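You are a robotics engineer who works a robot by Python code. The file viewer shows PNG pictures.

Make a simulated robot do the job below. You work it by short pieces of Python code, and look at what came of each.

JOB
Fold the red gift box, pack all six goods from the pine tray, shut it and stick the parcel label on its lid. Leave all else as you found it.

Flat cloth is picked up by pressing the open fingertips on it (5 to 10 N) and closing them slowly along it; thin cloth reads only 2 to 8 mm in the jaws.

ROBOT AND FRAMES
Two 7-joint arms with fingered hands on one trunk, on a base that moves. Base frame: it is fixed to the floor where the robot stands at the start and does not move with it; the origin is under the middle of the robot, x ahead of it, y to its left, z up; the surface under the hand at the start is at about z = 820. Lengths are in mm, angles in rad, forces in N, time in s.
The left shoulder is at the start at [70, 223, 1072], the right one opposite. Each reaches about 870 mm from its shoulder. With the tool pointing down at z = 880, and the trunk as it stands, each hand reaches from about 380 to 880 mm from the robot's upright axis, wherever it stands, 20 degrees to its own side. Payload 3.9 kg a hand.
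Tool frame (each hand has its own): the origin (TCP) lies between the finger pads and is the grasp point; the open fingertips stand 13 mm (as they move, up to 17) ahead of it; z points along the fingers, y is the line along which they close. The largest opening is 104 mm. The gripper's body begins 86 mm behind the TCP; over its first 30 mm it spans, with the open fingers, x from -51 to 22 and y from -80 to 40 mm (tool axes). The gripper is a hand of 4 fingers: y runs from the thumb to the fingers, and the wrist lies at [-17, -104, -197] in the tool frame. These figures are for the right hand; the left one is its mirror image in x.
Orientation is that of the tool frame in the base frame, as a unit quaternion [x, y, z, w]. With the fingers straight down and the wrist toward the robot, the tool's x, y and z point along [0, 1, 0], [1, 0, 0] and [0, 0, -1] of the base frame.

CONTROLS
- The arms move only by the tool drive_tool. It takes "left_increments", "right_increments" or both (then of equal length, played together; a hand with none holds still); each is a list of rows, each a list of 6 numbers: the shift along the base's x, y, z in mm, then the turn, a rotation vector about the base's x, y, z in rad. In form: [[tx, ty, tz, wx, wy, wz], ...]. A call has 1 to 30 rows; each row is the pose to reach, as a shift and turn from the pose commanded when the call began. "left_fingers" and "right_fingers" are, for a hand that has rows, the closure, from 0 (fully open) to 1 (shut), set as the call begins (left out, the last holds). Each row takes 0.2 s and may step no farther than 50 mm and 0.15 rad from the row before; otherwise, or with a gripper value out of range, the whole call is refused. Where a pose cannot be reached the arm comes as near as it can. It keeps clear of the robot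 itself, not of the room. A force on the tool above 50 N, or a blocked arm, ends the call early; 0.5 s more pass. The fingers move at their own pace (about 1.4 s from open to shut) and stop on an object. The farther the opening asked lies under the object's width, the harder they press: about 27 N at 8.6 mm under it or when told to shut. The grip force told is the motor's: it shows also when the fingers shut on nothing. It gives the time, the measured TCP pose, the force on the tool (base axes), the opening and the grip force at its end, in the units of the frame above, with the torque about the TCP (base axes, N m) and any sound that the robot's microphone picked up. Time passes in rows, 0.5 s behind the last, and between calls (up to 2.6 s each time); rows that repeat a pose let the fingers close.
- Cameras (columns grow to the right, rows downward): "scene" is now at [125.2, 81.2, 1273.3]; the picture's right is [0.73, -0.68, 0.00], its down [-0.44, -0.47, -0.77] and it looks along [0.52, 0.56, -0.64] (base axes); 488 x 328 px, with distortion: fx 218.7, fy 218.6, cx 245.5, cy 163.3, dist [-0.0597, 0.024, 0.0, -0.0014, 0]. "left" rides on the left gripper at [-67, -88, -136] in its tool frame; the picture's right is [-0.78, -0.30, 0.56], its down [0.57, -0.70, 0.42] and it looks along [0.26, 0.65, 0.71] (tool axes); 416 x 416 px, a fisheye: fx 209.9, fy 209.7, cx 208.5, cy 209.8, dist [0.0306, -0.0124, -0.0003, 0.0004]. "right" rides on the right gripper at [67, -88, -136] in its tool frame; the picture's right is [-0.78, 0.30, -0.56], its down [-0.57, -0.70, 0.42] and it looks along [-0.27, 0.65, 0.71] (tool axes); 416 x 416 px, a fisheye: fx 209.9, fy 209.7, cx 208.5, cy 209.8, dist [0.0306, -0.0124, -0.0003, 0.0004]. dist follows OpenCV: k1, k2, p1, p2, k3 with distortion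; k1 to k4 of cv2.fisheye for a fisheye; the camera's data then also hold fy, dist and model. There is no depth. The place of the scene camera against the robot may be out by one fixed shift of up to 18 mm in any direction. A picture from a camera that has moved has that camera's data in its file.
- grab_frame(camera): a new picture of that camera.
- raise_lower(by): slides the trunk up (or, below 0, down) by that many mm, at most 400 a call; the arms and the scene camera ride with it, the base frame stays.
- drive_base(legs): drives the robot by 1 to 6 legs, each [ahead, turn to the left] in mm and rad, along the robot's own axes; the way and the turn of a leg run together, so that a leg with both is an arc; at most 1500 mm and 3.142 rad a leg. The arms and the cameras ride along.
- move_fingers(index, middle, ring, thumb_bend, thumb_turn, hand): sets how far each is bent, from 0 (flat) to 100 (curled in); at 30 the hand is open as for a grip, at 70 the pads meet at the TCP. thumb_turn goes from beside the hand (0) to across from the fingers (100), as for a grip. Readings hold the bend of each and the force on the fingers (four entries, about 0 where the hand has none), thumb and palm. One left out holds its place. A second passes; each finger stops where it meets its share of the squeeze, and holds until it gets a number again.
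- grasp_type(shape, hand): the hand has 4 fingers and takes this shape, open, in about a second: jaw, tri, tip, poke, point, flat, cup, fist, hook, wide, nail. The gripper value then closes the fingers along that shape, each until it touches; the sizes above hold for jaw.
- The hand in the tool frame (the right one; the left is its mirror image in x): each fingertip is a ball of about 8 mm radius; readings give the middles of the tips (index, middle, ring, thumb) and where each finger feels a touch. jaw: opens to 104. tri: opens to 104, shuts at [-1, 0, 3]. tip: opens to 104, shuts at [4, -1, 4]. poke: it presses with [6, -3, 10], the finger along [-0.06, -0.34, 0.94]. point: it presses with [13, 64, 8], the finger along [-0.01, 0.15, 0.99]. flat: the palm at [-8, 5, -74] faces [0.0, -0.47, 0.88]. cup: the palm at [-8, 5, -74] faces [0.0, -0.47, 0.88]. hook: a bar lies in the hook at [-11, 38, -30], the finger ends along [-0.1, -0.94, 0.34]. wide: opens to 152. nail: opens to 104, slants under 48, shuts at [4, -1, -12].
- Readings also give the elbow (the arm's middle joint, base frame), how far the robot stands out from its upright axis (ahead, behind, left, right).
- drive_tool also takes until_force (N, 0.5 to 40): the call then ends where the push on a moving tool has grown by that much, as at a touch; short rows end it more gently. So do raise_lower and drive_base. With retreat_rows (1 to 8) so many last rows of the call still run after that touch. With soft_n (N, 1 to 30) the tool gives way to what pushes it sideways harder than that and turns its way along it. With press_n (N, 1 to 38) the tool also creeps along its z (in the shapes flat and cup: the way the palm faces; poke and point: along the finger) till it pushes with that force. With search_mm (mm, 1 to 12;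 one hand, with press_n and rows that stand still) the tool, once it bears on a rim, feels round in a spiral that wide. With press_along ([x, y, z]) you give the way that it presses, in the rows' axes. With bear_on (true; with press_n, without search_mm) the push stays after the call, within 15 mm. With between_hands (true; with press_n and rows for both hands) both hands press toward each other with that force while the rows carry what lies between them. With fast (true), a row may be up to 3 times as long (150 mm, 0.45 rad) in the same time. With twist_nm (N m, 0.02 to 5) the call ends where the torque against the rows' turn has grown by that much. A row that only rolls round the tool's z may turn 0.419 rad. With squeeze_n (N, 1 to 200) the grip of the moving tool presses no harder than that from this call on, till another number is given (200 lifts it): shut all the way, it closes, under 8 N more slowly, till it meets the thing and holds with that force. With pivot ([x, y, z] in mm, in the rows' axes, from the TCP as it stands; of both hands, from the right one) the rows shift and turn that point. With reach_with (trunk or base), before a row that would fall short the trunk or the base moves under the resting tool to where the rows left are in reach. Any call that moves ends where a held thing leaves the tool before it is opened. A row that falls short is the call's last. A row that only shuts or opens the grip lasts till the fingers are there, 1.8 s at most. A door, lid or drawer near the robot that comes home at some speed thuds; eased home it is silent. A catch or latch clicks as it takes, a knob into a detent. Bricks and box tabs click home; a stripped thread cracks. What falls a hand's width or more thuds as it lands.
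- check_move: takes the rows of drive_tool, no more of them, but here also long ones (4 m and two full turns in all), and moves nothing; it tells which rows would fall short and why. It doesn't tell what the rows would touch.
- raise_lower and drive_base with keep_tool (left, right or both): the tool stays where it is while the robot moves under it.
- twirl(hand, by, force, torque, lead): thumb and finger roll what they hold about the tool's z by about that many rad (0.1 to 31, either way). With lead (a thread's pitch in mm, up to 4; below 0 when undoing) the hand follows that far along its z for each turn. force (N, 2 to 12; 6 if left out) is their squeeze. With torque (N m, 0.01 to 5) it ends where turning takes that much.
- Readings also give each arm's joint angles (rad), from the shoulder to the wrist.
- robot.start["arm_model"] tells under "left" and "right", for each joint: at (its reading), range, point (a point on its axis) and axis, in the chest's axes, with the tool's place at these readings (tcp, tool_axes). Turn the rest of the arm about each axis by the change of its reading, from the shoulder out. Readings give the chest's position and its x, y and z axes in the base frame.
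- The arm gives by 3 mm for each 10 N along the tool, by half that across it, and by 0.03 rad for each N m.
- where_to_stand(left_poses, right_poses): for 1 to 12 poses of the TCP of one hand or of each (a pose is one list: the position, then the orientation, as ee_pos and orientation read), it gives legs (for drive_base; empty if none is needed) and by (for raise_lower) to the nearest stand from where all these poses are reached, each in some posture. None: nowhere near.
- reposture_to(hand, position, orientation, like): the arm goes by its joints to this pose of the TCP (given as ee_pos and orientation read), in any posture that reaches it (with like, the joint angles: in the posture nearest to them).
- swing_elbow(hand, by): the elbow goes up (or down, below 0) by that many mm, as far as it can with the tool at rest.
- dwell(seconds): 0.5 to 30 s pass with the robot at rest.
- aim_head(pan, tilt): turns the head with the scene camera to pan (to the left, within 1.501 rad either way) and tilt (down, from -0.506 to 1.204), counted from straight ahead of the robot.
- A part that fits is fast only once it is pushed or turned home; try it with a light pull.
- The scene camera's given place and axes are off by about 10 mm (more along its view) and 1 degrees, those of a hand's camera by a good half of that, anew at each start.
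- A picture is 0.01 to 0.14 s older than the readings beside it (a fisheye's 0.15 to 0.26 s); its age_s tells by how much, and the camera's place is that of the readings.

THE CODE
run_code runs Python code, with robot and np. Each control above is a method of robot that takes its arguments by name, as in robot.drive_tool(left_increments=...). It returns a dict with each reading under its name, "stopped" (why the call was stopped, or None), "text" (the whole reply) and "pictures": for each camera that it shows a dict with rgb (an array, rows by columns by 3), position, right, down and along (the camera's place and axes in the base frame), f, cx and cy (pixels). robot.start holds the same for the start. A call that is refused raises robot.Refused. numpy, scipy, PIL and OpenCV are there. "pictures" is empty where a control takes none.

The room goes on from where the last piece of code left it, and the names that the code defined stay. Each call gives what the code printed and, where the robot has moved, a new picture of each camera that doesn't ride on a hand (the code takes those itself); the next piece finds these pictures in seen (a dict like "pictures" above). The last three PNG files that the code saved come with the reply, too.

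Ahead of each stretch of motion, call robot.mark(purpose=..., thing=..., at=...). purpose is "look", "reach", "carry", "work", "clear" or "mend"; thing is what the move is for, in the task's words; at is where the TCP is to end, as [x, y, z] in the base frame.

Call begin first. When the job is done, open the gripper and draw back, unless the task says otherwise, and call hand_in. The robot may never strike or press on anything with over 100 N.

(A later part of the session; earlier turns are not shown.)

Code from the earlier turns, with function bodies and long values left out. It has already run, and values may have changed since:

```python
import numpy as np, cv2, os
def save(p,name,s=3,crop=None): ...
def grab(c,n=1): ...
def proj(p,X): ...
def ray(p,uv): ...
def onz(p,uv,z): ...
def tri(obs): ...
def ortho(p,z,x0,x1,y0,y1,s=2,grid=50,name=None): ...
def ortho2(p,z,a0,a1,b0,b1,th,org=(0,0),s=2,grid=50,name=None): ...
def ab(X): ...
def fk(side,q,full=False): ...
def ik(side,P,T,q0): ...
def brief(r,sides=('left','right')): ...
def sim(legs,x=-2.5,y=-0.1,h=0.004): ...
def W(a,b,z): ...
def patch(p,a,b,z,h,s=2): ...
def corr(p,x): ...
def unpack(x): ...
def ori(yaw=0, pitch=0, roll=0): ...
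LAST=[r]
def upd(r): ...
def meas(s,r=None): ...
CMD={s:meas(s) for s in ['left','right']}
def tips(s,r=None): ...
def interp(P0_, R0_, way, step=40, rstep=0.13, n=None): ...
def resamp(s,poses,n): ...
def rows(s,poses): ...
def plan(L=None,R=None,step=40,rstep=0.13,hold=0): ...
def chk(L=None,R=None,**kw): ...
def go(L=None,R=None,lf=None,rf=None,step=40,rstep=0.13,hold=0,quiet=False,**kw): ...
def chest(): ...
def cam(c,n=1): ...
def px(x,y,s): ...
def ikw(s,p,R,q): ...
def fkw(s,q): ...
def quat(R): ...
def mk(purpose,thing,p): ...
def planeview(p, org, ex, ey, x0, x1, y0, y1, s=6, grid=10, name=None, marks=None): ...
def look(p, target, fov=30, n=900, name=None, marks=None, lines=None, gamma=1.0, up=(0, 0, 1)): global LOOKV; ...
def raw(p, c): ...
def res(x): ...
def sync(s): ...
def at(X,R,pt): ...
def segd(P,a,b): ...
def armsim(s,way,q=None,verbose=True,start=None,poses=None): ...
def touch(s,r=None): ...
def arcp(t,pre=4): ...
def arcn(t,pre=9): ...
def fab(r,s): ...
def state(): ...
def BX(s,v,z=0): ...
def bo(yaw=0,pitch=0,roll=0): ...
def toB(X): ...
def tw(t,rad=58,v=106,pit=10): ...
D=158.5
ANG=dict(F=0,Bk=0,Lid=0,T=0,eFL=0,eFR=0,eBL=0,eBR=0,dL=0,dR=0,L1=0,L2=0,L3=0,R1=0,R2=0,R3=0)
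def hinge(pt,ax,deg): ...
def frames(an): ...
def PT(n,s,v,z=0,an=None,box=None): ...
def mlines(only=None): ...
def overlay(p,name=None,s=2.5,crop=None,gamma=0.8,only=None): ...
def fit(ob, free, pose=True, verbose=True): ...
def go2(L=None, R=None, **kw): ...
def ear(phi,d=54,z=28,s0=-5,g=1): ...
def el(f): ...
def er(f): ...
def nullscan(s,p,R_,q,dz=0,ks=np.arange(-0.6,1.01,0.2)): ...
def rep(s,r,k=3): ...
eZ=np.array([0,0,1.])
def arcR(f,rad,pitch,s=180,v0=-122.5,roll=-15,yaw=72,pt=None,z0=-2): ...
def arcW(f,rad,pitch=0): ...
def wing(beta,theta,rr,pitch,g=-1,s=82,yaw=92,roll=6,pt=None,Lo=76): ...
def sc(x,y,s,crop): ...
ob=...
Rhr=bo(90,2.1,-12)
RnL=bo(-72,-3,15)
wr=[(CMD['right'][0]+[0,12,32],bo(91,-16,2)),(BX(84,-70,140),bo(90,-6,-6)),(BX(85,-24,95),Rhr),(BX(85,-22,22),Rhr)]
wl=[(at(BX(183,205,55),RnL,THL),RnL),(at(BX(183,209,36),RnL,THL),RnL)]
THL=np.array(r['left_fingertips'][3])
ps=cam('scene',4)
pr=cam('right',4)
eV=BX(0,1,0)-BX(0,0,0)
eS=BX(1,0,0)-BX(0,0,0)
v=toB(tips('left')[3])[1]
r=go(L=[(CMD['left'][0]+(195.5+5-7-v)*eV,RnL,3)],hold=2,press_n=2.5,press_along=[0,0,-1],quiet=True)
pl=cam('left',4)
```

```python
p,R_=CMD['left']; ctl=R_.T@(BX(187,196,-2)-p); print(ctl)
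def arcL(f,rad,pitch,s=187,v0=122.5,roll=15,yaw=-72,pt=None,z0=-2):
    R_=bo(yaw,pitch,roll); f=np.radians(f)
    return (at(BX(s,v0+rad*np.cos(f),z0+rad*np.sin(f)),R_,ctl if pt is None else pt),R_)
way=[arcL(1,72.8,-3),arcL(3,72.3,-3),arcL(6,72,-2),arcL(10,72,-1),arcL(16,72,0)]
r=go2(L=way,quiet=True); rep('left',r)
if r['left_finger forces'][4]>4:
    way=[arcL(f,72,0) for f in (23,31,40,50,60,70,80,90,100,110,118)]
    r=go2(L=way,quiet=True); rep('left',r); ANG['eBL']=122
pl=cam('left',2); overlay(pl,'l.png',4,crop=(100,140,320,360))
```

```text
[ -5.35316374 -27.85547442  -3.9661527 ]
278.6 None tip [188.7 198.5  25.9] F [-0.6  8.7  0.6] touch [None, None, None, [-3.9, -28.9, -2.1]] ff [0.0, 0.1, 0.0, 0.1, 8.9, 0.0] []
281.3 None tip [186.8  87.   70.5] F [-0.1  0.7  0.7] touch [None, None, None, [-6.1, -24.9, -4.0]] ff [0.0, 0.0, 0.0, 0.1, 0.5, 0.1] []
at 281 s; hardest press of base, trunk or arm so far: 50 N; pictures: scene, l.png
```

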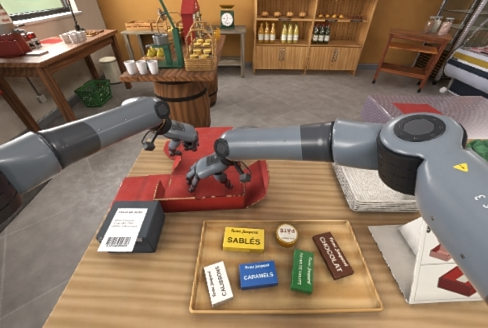

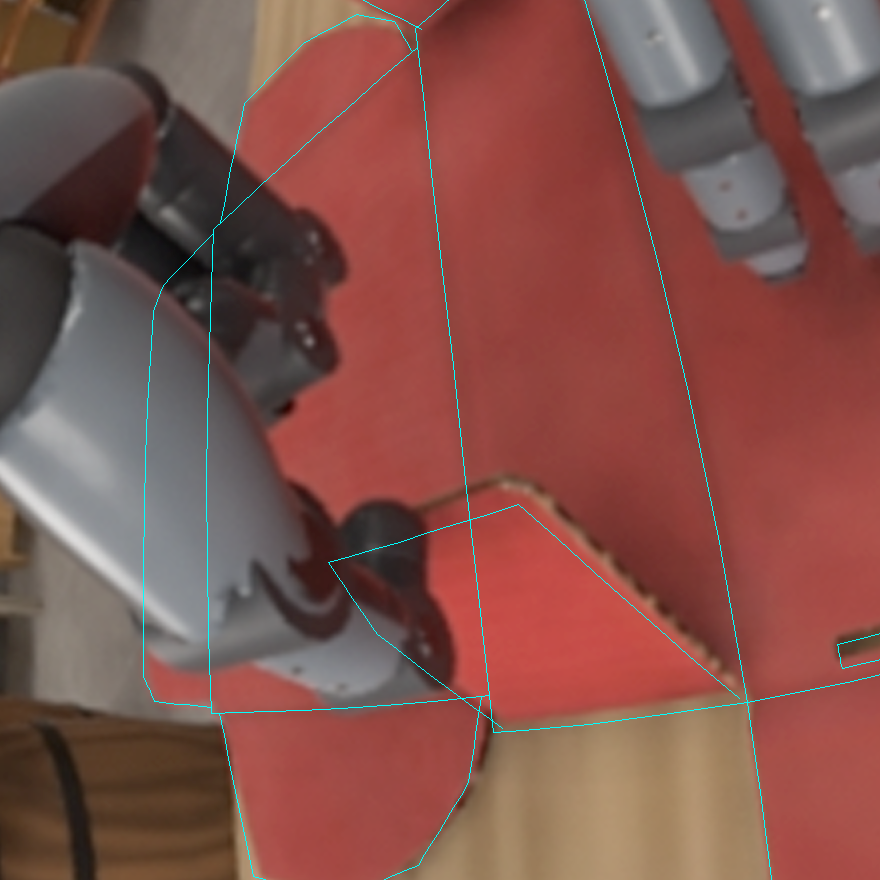

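```python
ctl=np.array([-6,-25,-3.9])
way=[arcL(f,rd,0) for f,rd in ((126,68),(135,66),(145,64),(154,63),(161,63),(165,63))]
r=go2(L=way,hold=1,quiet=True); rep('left',r)
Rt=bo(-88,0,23)
mk('reach','back-left ear of the gift box (handle for the back wall)',BX(202,121,50))
way=[arcL(f,rd,0) for f,rd in ((152,63),(135,64),(118,66),(100,72))]+[(BX(200,116,92),bo(-84,0,21))]
armsim('left',way+[(BX(202,121,50),Rt)])
r=go2(L=way,quiet=True); rep('left',r)
r=upd(robot.grasp_type(shape='tip',hand='left')); print(r['left_fingertips'])
ANG['eBL']=92
ps=cam('scene',4); pl=cam('left',4); overlay(pl,'l.png',4,crop=(100,140,320,360)); overlay(ps,'s.png',5.5,crop=(90,110,290,230))
r=chk(L=[(BX(202,121,50),Rt)])
```

```text
282.9 None tip [187.1  61.6  24.4] F [-0.4  0.   0.7] touch [None, None, None, [-5.7, -25.0, -3.8]] ff [0.0, 0.1, 0.0, 0.0, 0.4, 0.0] []
[792. 372. 848.] e0 el[ 391.  552. 1118.] wr[ 722.  458. 1042.] card650 [ 1.22  0.84 -1.26  1.14  1.82 -0.77 -0.91]
[791. 382. 864.] e0 el[ 388.  559. 1125.] wr[ 722.  468. 1058.] card659 [ 1.24  0.87 -1.25  1.16  1.83 -0.8  -0.92]
[790. 397. 877.] e0 el[ 384.  567. 1131.] wr[ 721.  482. 1071.] card660 [ 1.24  0.9  -1.23  1.16  1.85 -0.83 -0.94]
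[790. 415. 889.] e0 el[ 379.  575. 1136.] wr[ 720.  501. 1083.] card660 [ 1.24  0.94 -1.21  1.16  1.88 -0.86 -0.97]
[788. 429. 902.] e0 el[ 374.  582. 1137.] wr[ 718.  519. 1094.] card660 [ 1.23  0.97 -1.16  1.16  1.93 -0.91 -1.14]
[787. 443. 914.] e0 el[ 370.  588. 1139.] wr[ 717.  538. 1104.] card660 [ 1.22  0.99 -1.1   1.14  1.97 -0.97 -1.3 ]
[789. 448. 872.] e0 el[ 373.  580. 1117.] wr[ 719.  547. 1060.] card660 [ 1.15  0.93 -1.08  1.06  2.   -0.96 -1.48]
285.2 None tip [188.9 142.3 101.9] F [0.3 1.3 0. ] touch None ff [0.1, 0.0, 0.0, 0.1, 0.0, 0.0] []
[[-12.5, 52.6, 4.7], [11.1, -4.0, -46.2], [30.2, -7.4, -54.0], [-0.5, -58.1, 1.3]]
every row is in reach
left fingertips at the last pose, as now bent (base frame): [[580.0, 653.0, 862.0], [556.0, 706.0, 918.0], [567.0, 715.0, 932.0], [538.0, 760.0, 870.0]]
at 287 s; hardest press of base, trunk or arm so far: 50 N; pictures: scene, l.png, s.png
```

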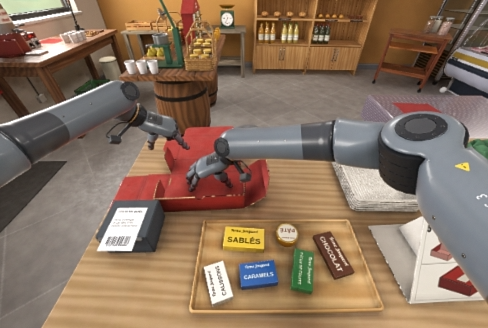

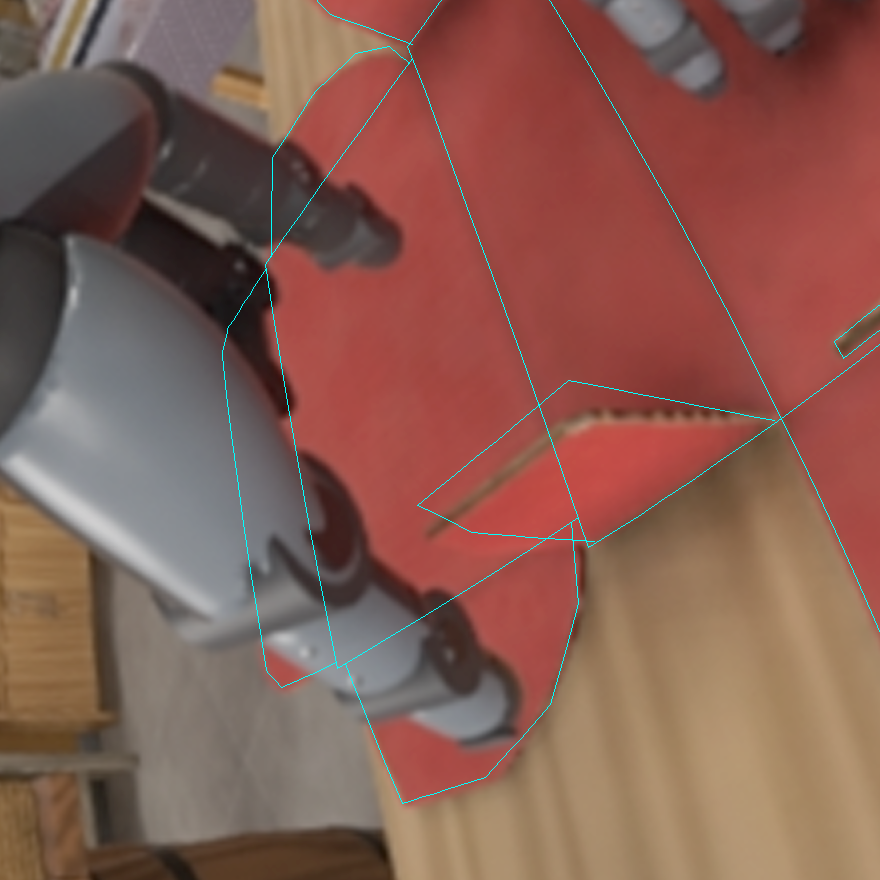

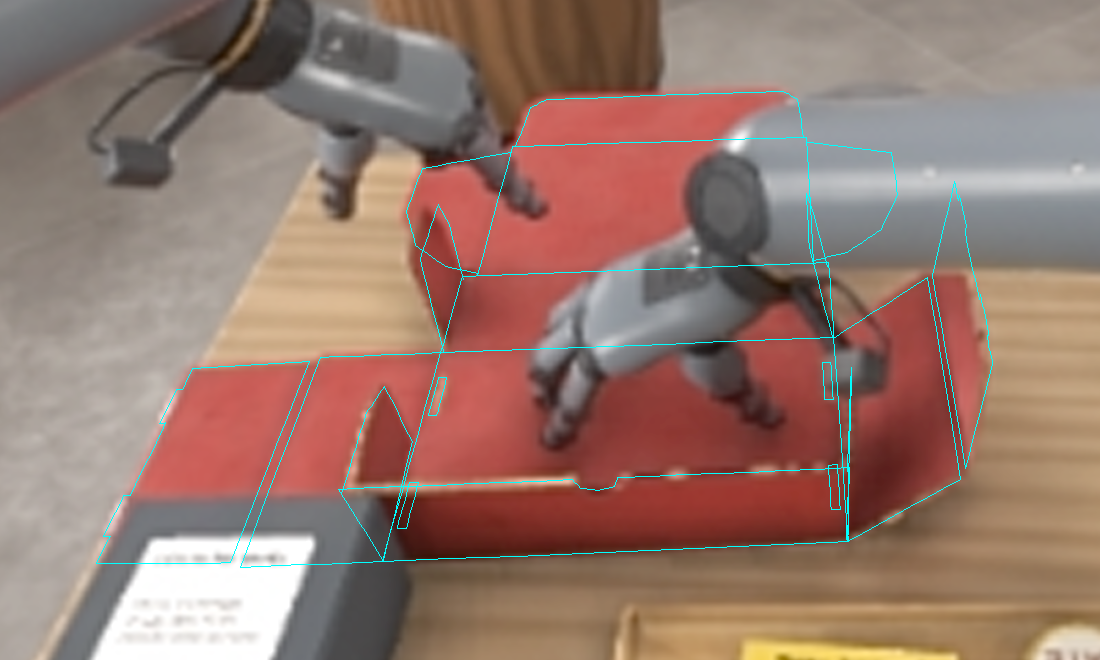

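```python
ANG['eBL']=86
sync('left'); pinL=np.array([-3,-1,3.5])
r=go(L=[(at(BX(202,124,50),Rt,pinL),Rt,14)],lf=0.62,quiet=True); rep('left',r); print(toB(tips('left')),r['left_gripper_width'])
pl=cam('left',2); overlay(pl,'l0.png',4,crop=(100,140,320,360))
d=np.array([202,124,50])-toB(tips('left')[[0,3]].mean(0)); print(d)
r=go(L=[(CMD['left'][0]+d[0]*eS+d[1]*eV+d[2]*eZ,Rt)],lf=1,hold=3,quiet=True); rep('left',r); print(toB(tips('left')),r['left_gripper_width'],r['left_fingertips'])
pl=cam('left',2); overlay(pl,'l.png',4,crop=(100,140,320,360))
```

```text
290.5 None tip [204.5 154.8  50.3] F [-0.1 -0.1  0.1] touch None ff [0.0, 0.0, 0.0, 0.1, 0.0, 0.0] []
[[199.5  93.3  45. ]
 [196.9 126.2 100.2]
 [211.3 130.1 114.8]
 [204.5 154.8  50.3]] 49.0
[0.  0.  2.3]
291.9 None tip [202.8 139.3  51.9] F [0.  0.1 0. ] touch None ff [0.1, 0.0, 0.0, 0.0, 0.0, 0.0] []
[[198.1 111.8  48.7]
 [195.3 125.5 102.3]
 [209.6 129.4 116.9]
 [202.8 139.3  51.9]] 11.1 [[-7.7, 9.9, 4.0], [11.1, -4.0, -46.2], [30.2, -7.4, -54.0], [-1.2, -17.4, 3.3]]
at 292 s; hardest press of base, trunk or arm so far: 50 N; pictures: scene, l0.png, l.png
```

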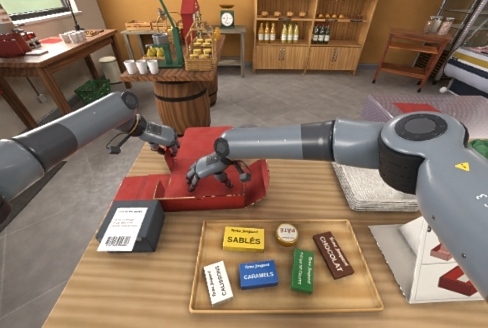

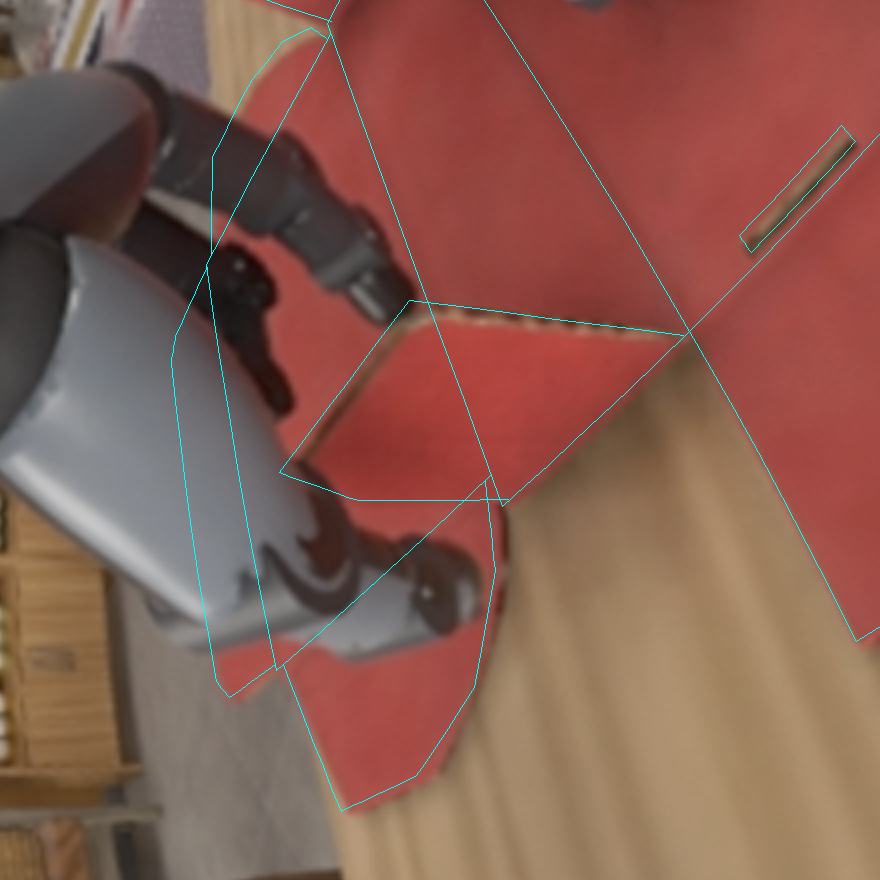

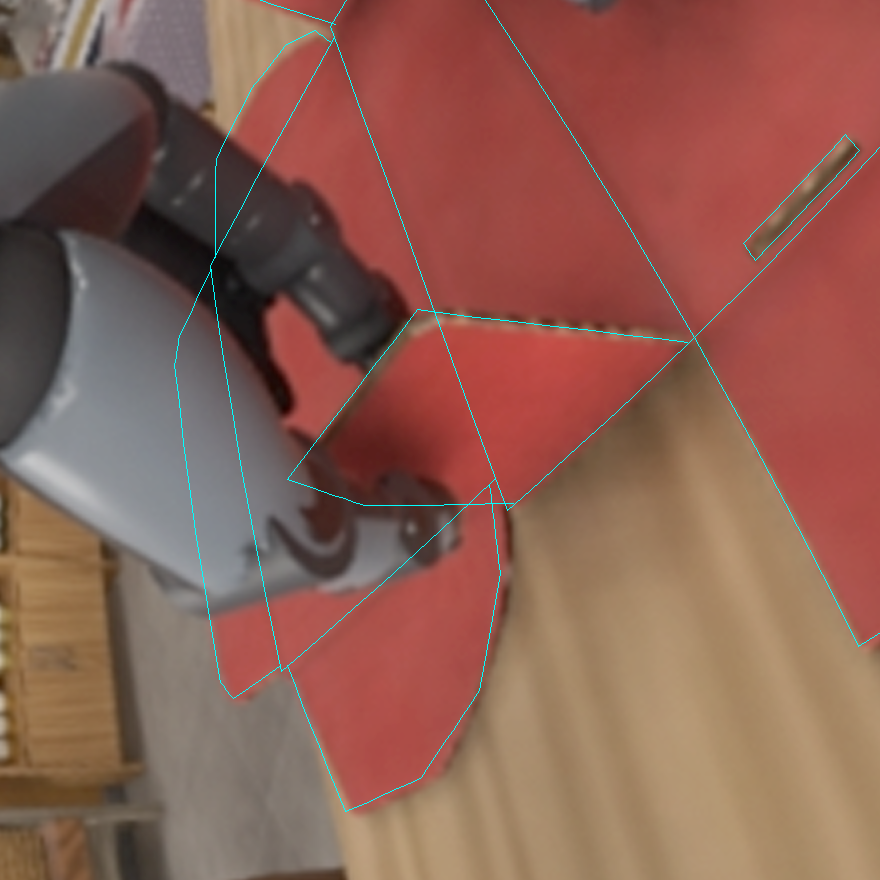

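```python
mk('work','back wall of the gift box: raise it by its ear',BX(108,120,43))
r=go(L=[(CMD['left'][0]-5*eV,Rt,2.5)],hold=1,quiet=True); rep('left',r); print(toB(tips('left')),r['left_gripper_width'],r['left_gripper_force'],r['left_fingertips']); rep('right',r)
print([l for l in r['text'].split('\n') if 'still pressing' in l])
```

```text
293.2 None tip [205.9 124.7  54.3] F [-1.1 -0.8  0. ] touch [[-7.0, -0.7, 4.2], None, None, [0.0, -4.2, 1.6]] ff [25.3, 0.1, 0.1, 0.1, 24.0, 0.0] []
[[200.1 112.7  49.1]
 [194.2 118.2 107. ]
 [208.2 122.4 122.5]
 [205.9 124.7  54.3]] 0.3 27.0 [[-6.7, 2.4, 4.0], [10.7, -3.4, -51.5], [29.8, -7.0, -60.2], [1.1, -9.3, 1.7]]
293.2 None tip [ 88.1 -78.1   6.5] F [-1.6 -1.7 29.6] touch [[14.4, 61.6, 6.5], [-7.2, 62.8, 12.7], None, [3.1, -65.2, 6.9]] ff [4.2, 4.6, 0.0, 0.0, 20.6, 0.1] []
['right_still pressing with: 30']
at 293 s; hardest press of base, trunk or arm so far: 50 N; pictures: scene
```

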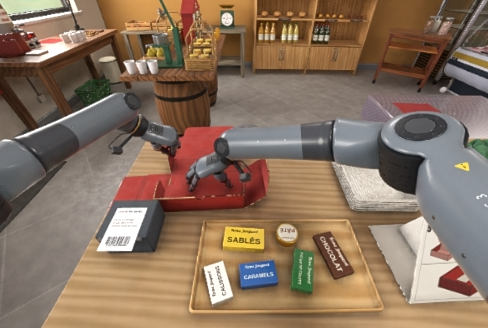

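```python
sync('left'); ft=np.array(LAST[0]['left_fingertips']); pinL=(ft[0]+ft[3])/2
pB=toB(CMD['left'][0]+CMD['left'][1]@pinL); w_,e_=pB[0]-D,pB[2]+1; print(pB,w_,e_)
def backw(al,v=119.5,dz=0):
    a_=np.radians(al); R_=bo(-88,0,23+4*al/90)
    return (at(BX(D+w_*np.cos(a_)-e_*np.sin(a_),v,-1+w_*np.sin(a_)+e_*np.cos(a_)+dz),R_,pinL),R_)
r=go2(L=[backw(a_) for a_ in (4,9,15,22,30,38)],quiet=True); rep('left',r); rep('right',r); print(r['left_torque'])
ANG['Bk']=38; ANG['eBL']=92
ps=cam('scene',2); pl=cam('left',2); overlay(pl,'l.png',2.4); overlay(ps,'s.png',5,crop=(90,90,290,230))
```

```text
[203.1 118.7  51.7] 44.599999999999994 52.7
294.9 None tip [167.6 127.5  68.9] F [ 5.9  1.  -6. ] touch [[-6.9, -0.4, 4.2], None, None, [0.8, -3.1, 1.8]] ff [24.3, 0.0, 0.0, 0.1, 24.3, 0.0] []
294.9 None tip [ 86.4 -79.1   6.6] F [-5.6 -2.4 31.7] touch [[14.0, 59.8, 7.2], [-6.7, 64.4, 11.8], None, [4.1, -68.0, 7.2]] ff [4.5, 6.9, 0.1, 0.0, 19.9, 0.0] []
[-0.01, -0.26, 0.2]
at 295 s; hardest press of base, trunk or arm so far: 50 N; pictures: scene, l.png, s.png
```

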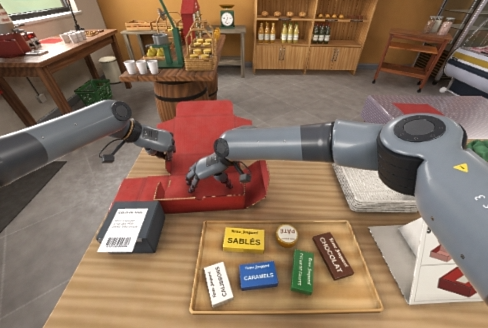

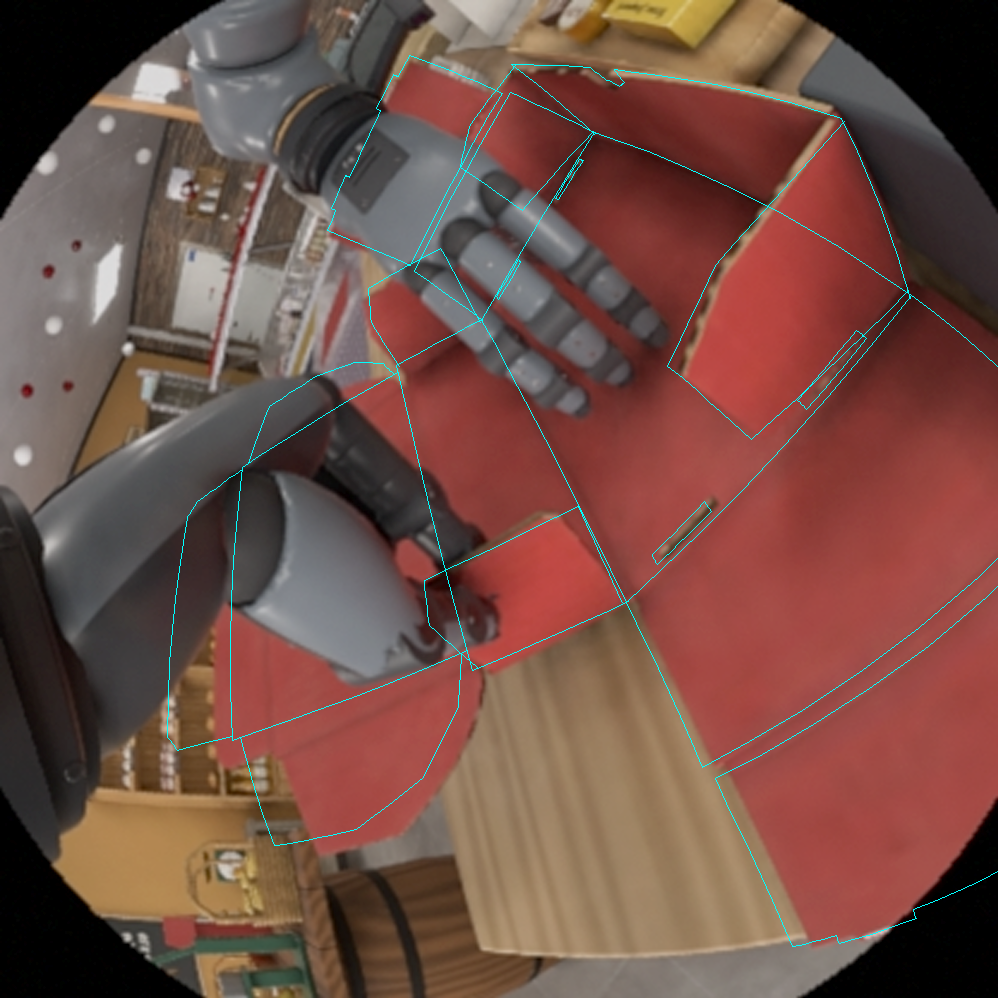

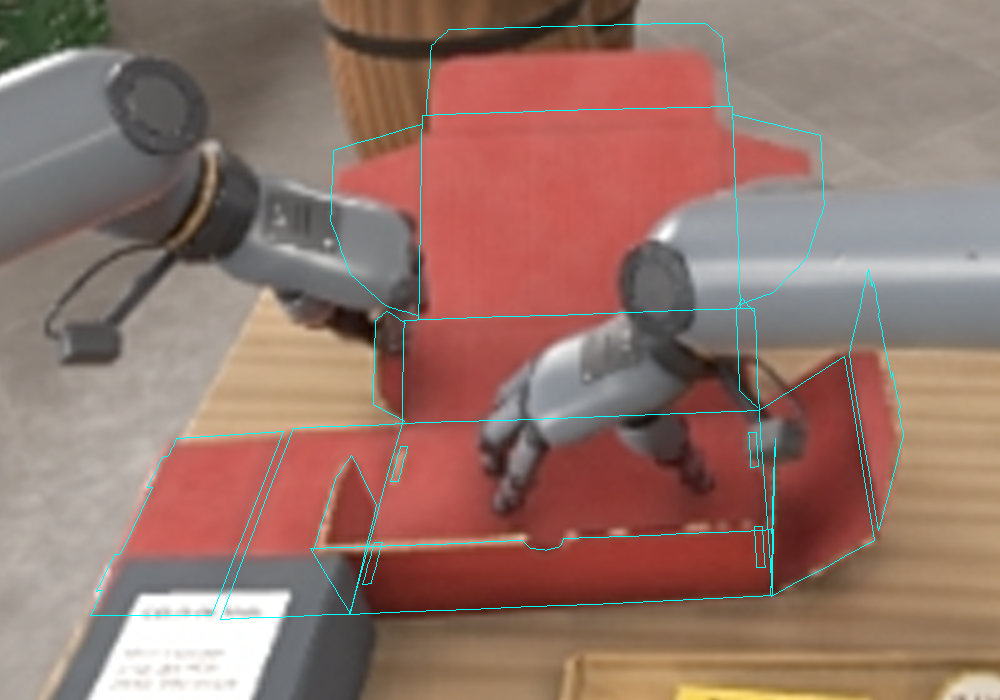

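```python
k=(np.hypot(w_,e_)-2.5)/np.hypot(w_,e_); w_*=k; e_*=k
r=go2(L=[backw(a_) for a_ in (46,54,62,70,77)],quiet=True); rep('left',r); rep('right',r); print(r['left_torque'])
ANG['Bk']=75
ps=cam('scene',2); pl=cam('left',2); pr=cam('right',2); overlay(pl,'l.png',2.4); overlay(ps,'s.png',5,crop=(90,70,290,230)); overlay(pr,'r.png',2.4)
```

```text
298.5 None tip [123.6 129.2  61.3] F [4.8 2.6 6.1] touch [[-7.3, -1.8, 4.2], None, None, [0.3, -4.2, 2.0]] ff [25.4, 0.1, 0.0, 0.0, 27.5, 0.0] []
298.5 None tip [ 85.4 -79.4   6.9] F [-2.  -0.2 28.5] touch [[14.3, 61.0, 6.7], [-6.5, 62.8, 12.0], None, [3.2, -68.6, 7.2]] ff [5.3, 3.1, 0.0, 0.1, 20.5, 0.0] []
[-0.03, -0.22, 0.14]
at 299 s; hardest press of base, trunk or arm so far: 50 N; pictures: scene, l.png, s.png, r.png
```

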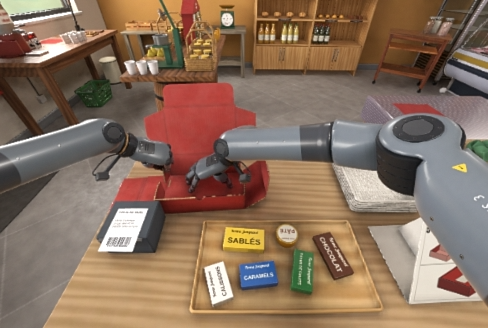

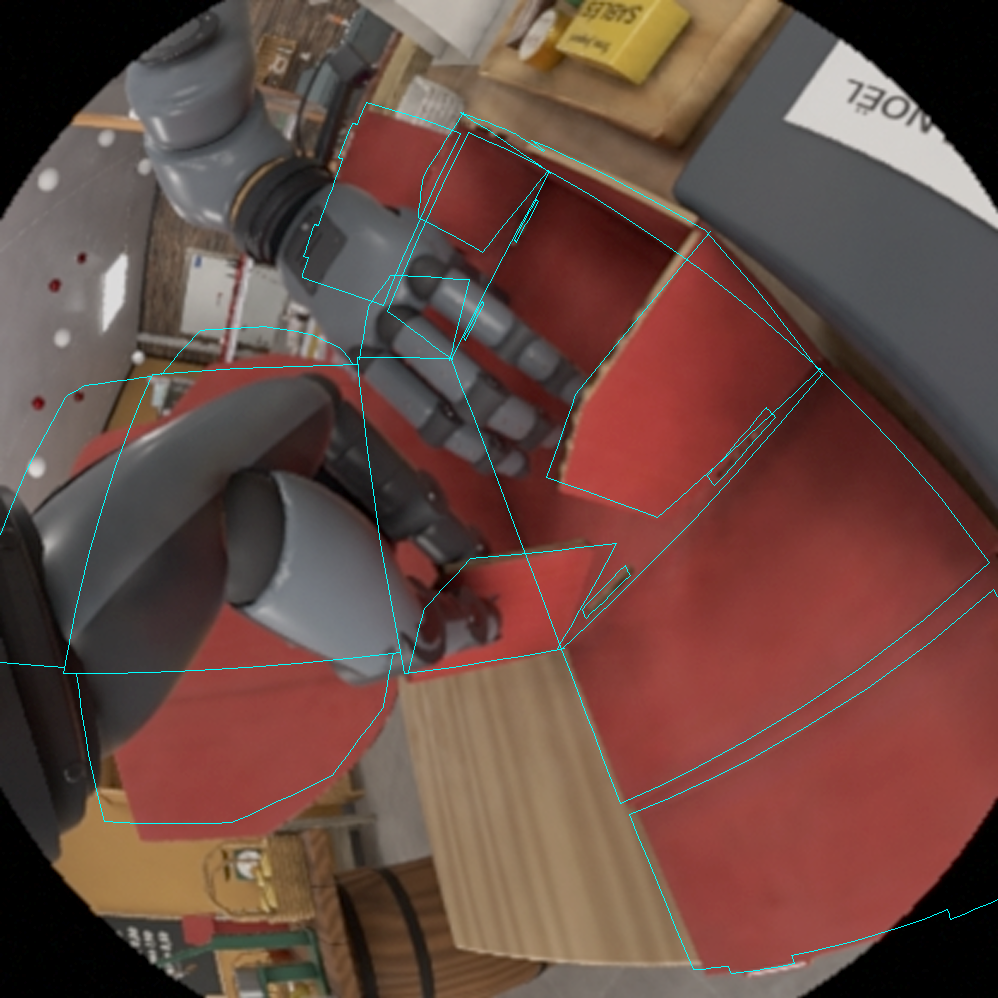

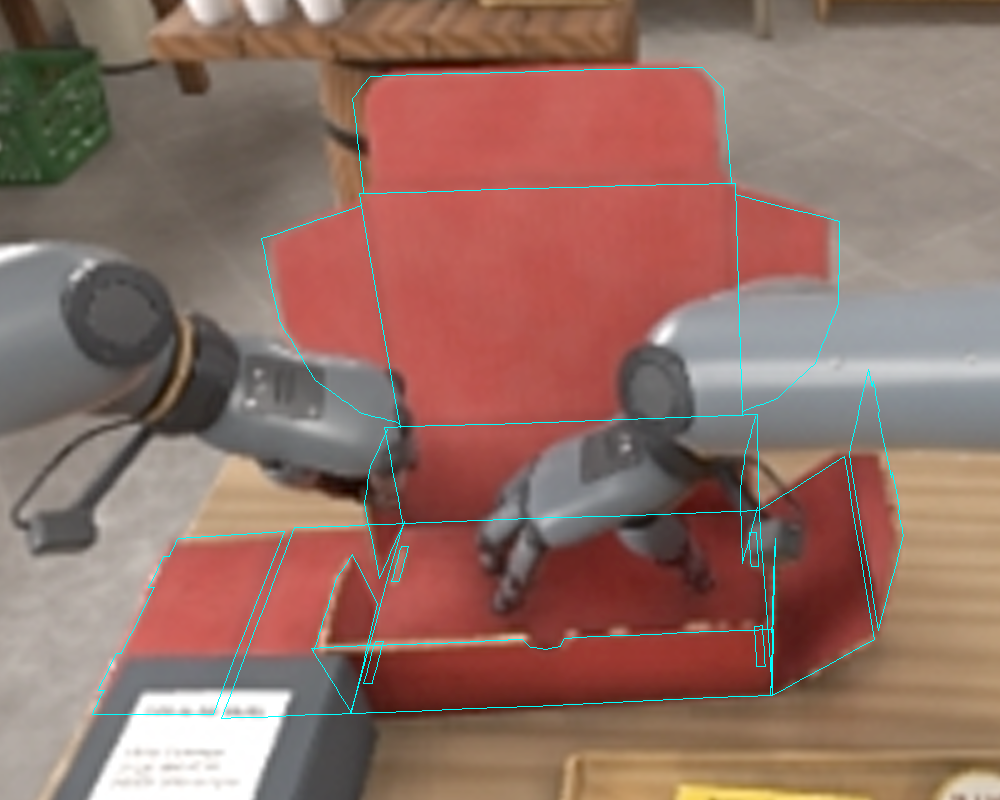

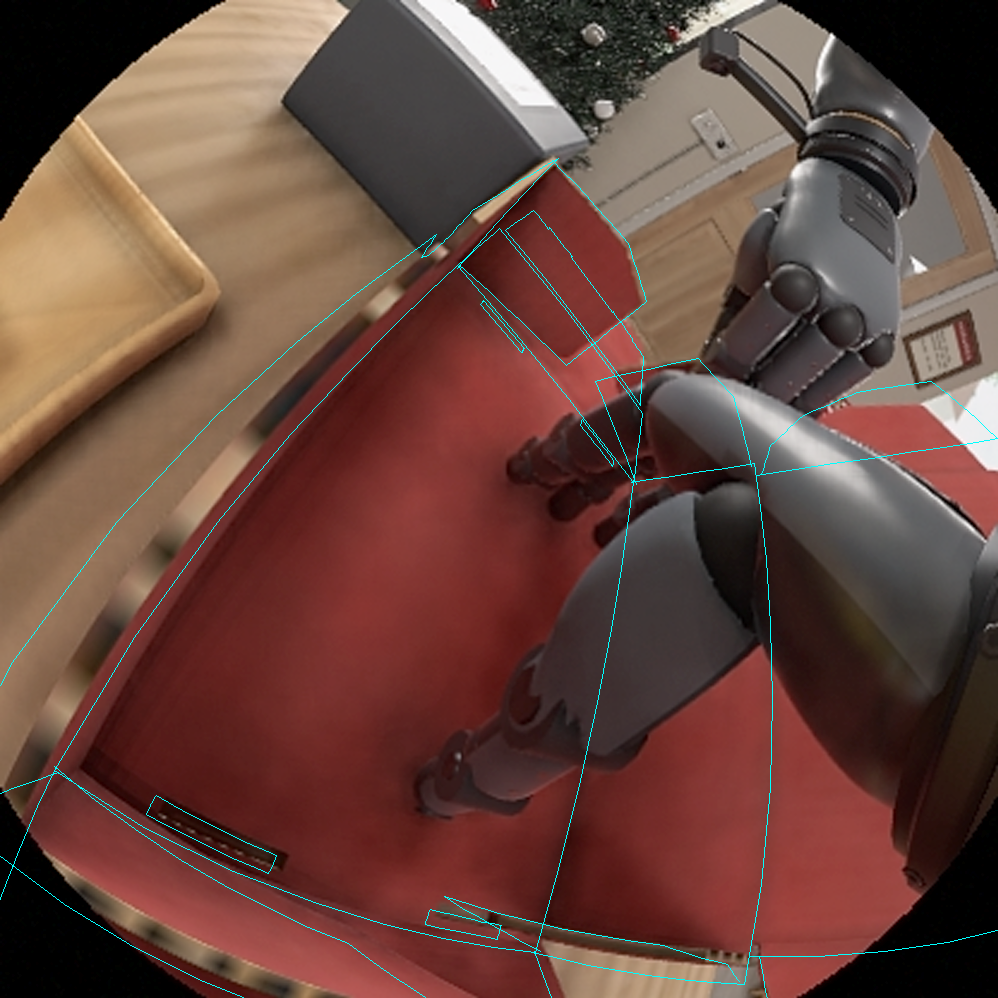

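```python
r=go2(L=[backw(83,118),backw(88,117),backw(90,116.5,-3),backw(90,116.5,-7)],quiet=True); rep('left',r); rep('right',r); print(r['left_torque'],toB(tips('left')[[0,3]].mean(0)))
ANG['Bk']=88
ps=cam('scene',4); pl=cam('left',4); pr=cam('right',4); overlay(pl,'l.png',2.4); overlay(ps,'s.png',5,crop=(90,70,290,230)); overlay(pr,'r.png',2.4)
```

```text
302.1 None tip [108.  125.3  48.4] F [-4.2  1.9 12.7] touch [[-6.5, -1.1, 3.8], None, None, [0.2, -4.0, 1.7]] ff [26.7, 0.1, 0.1, 0.0, 29.9, 0.0] []
302.1 None tip [ 85.4 -79.8   7.5] F [ 0.4 -0.8 29.1] touch [[13.6, 61.4, 7.4], [-6.3, 64.2, 11.9], None, [4.3, -68.7, 7.0]] ff [3.8, 4.2, 0.0, 0.0, 20.9, 0.0] []
[0.02, -0.16, 0.17] [106.4 119.1  46. ]
at 303 s; hardest press of base, trunk or arm so far: 50 N; pictures: scene, l.png, s.png, r.png
```

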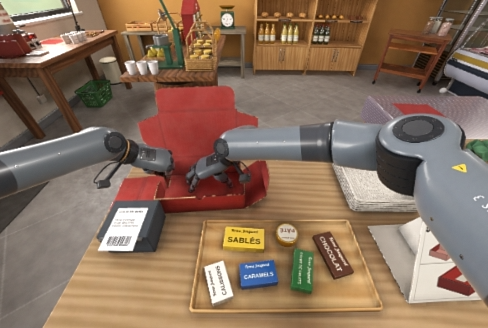

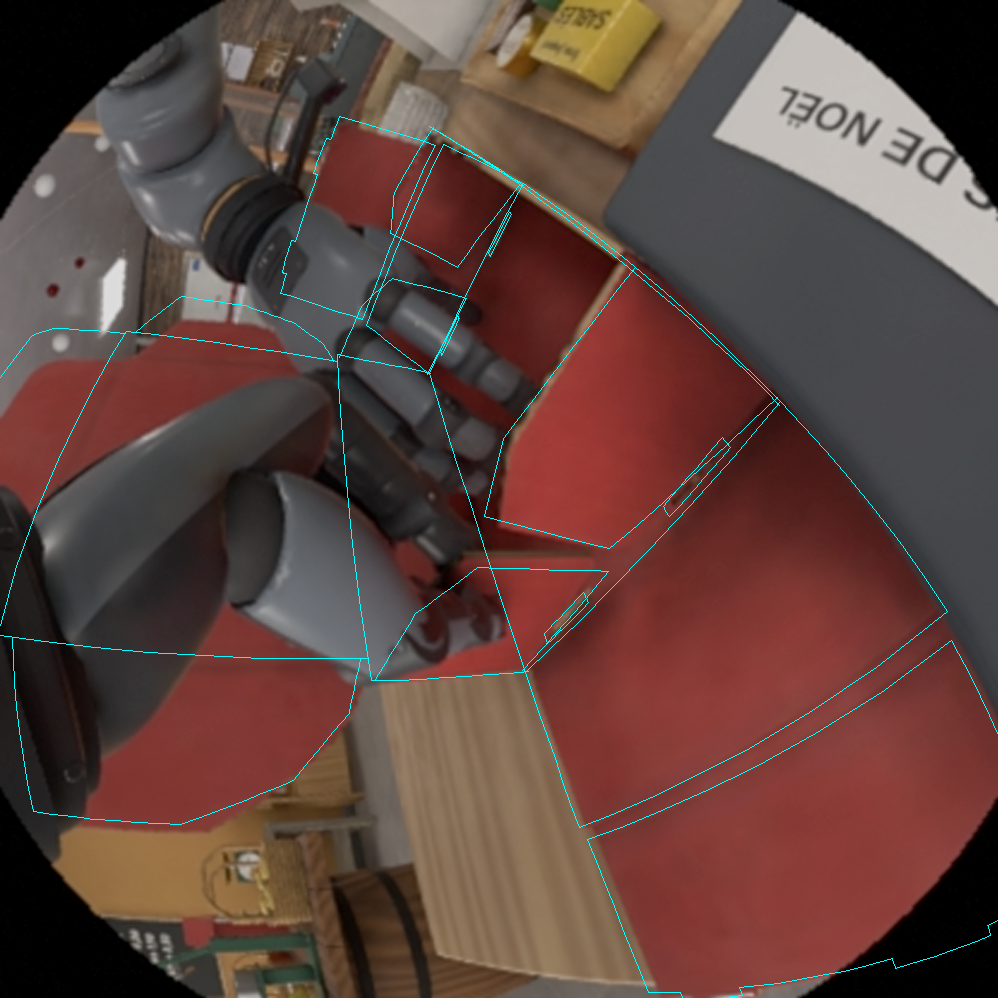

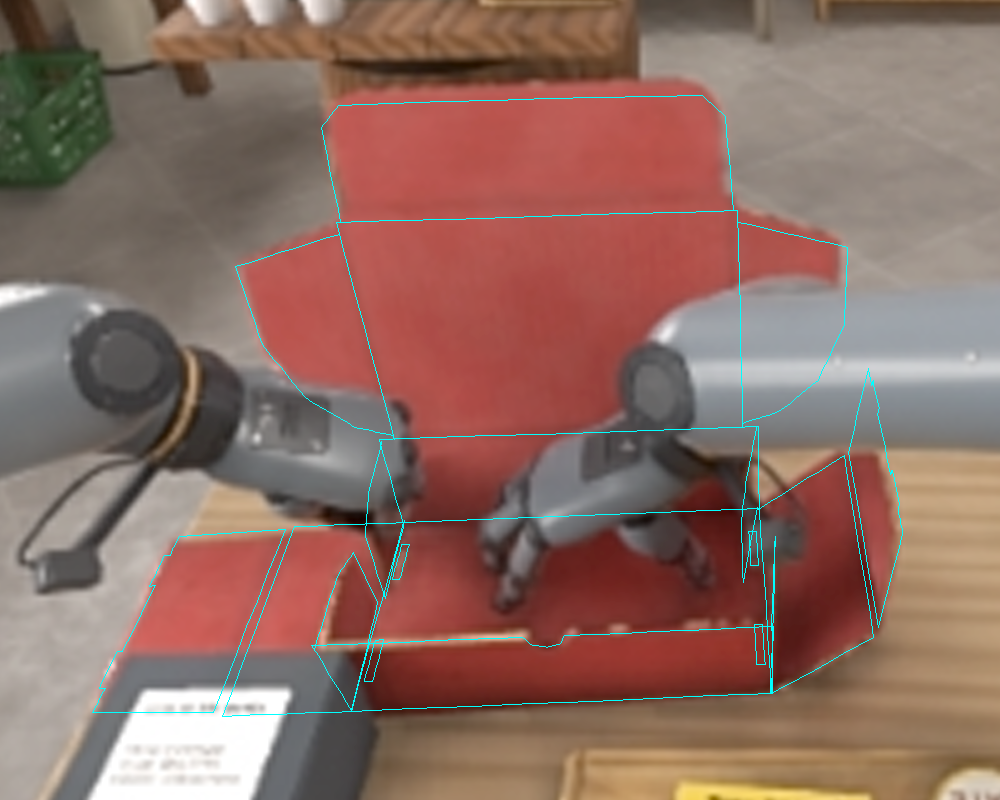

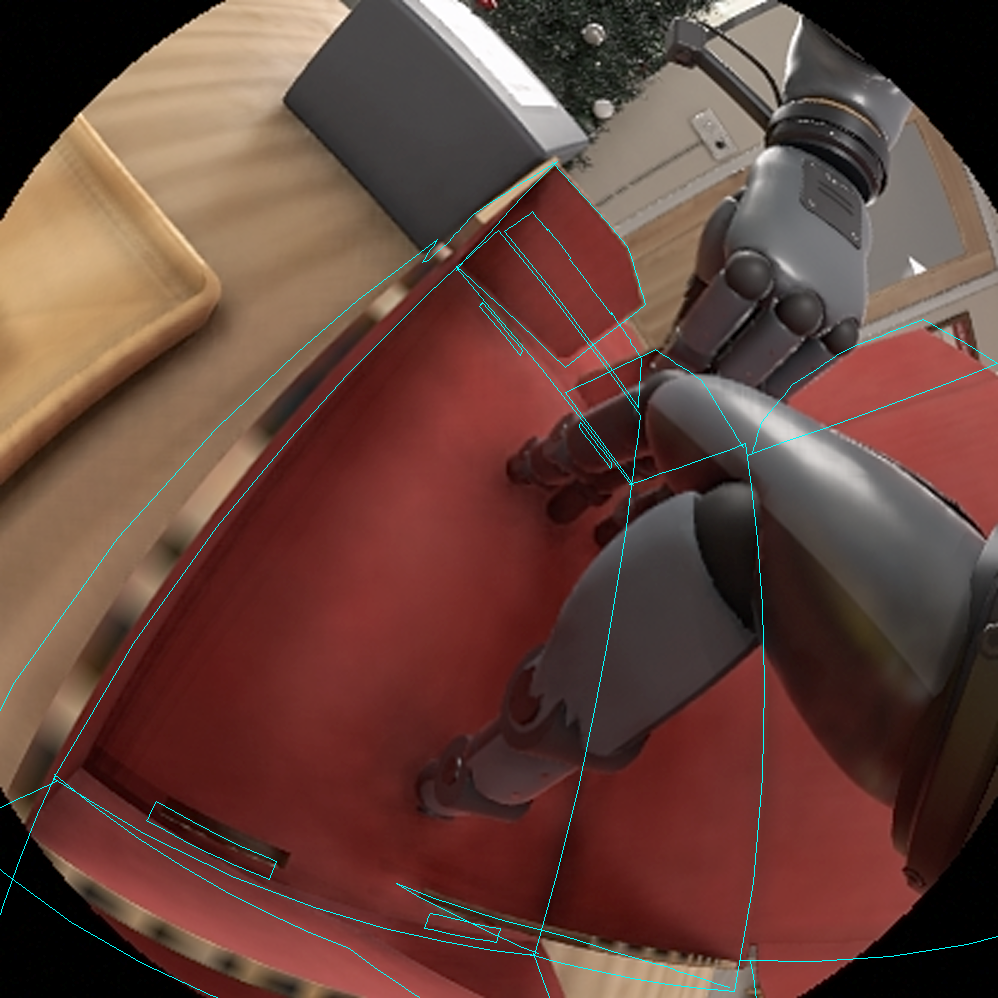

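```python
p,R_=backw(90,116.5,-7); X=p+R_@pinL; R2=bo(-88,0,30)
r=go2(L=[(at(X-5*eS-2*eZ,R2,pinL),R2,2.5)],hold=1,quiet=True); rep('left',r); rep('right',r); print(r['left_torque'],toB(tips('left')[[0,3]].mean(0)))
ps=cam('scene',4); pl=cam('left',4); pr=cam('right',4); overlay(pl,'l.png',4,crop=(100,160,320,380)); overlay(ps,'s.png',5,crop=(90,70,290,230)); overlay(pr,'r.png',4,crop=(130,300,350,416))
```

```text
305.8 None tip [104.7 125.8  44.6] F [-3.9  2.3 11.2] touch [[-7.0, -1.2, 4.2], None, None, [-0.2, -3.8, 2.7]] ff [25.9, 0.1, 0.0, 0.1, 29.2, 0.0] []
305.8 None tip [ 86.9 -79.2   7.2] F [ 0.7 -0.1 29.9] touch [[14.3, 61.9, 7.1], None, None, [3.9, -68.1, 7.3]] ff [7.6, 0.2, 0.1, 0.0, 22.6, 0.1] []
[0.02, -0.19, 0.19] [102.6 119.5  41.7]
at 306 s; hardest press of base, trunk or arm so far: 50 N; pictures: scene, l.png, s.png, r.png
```

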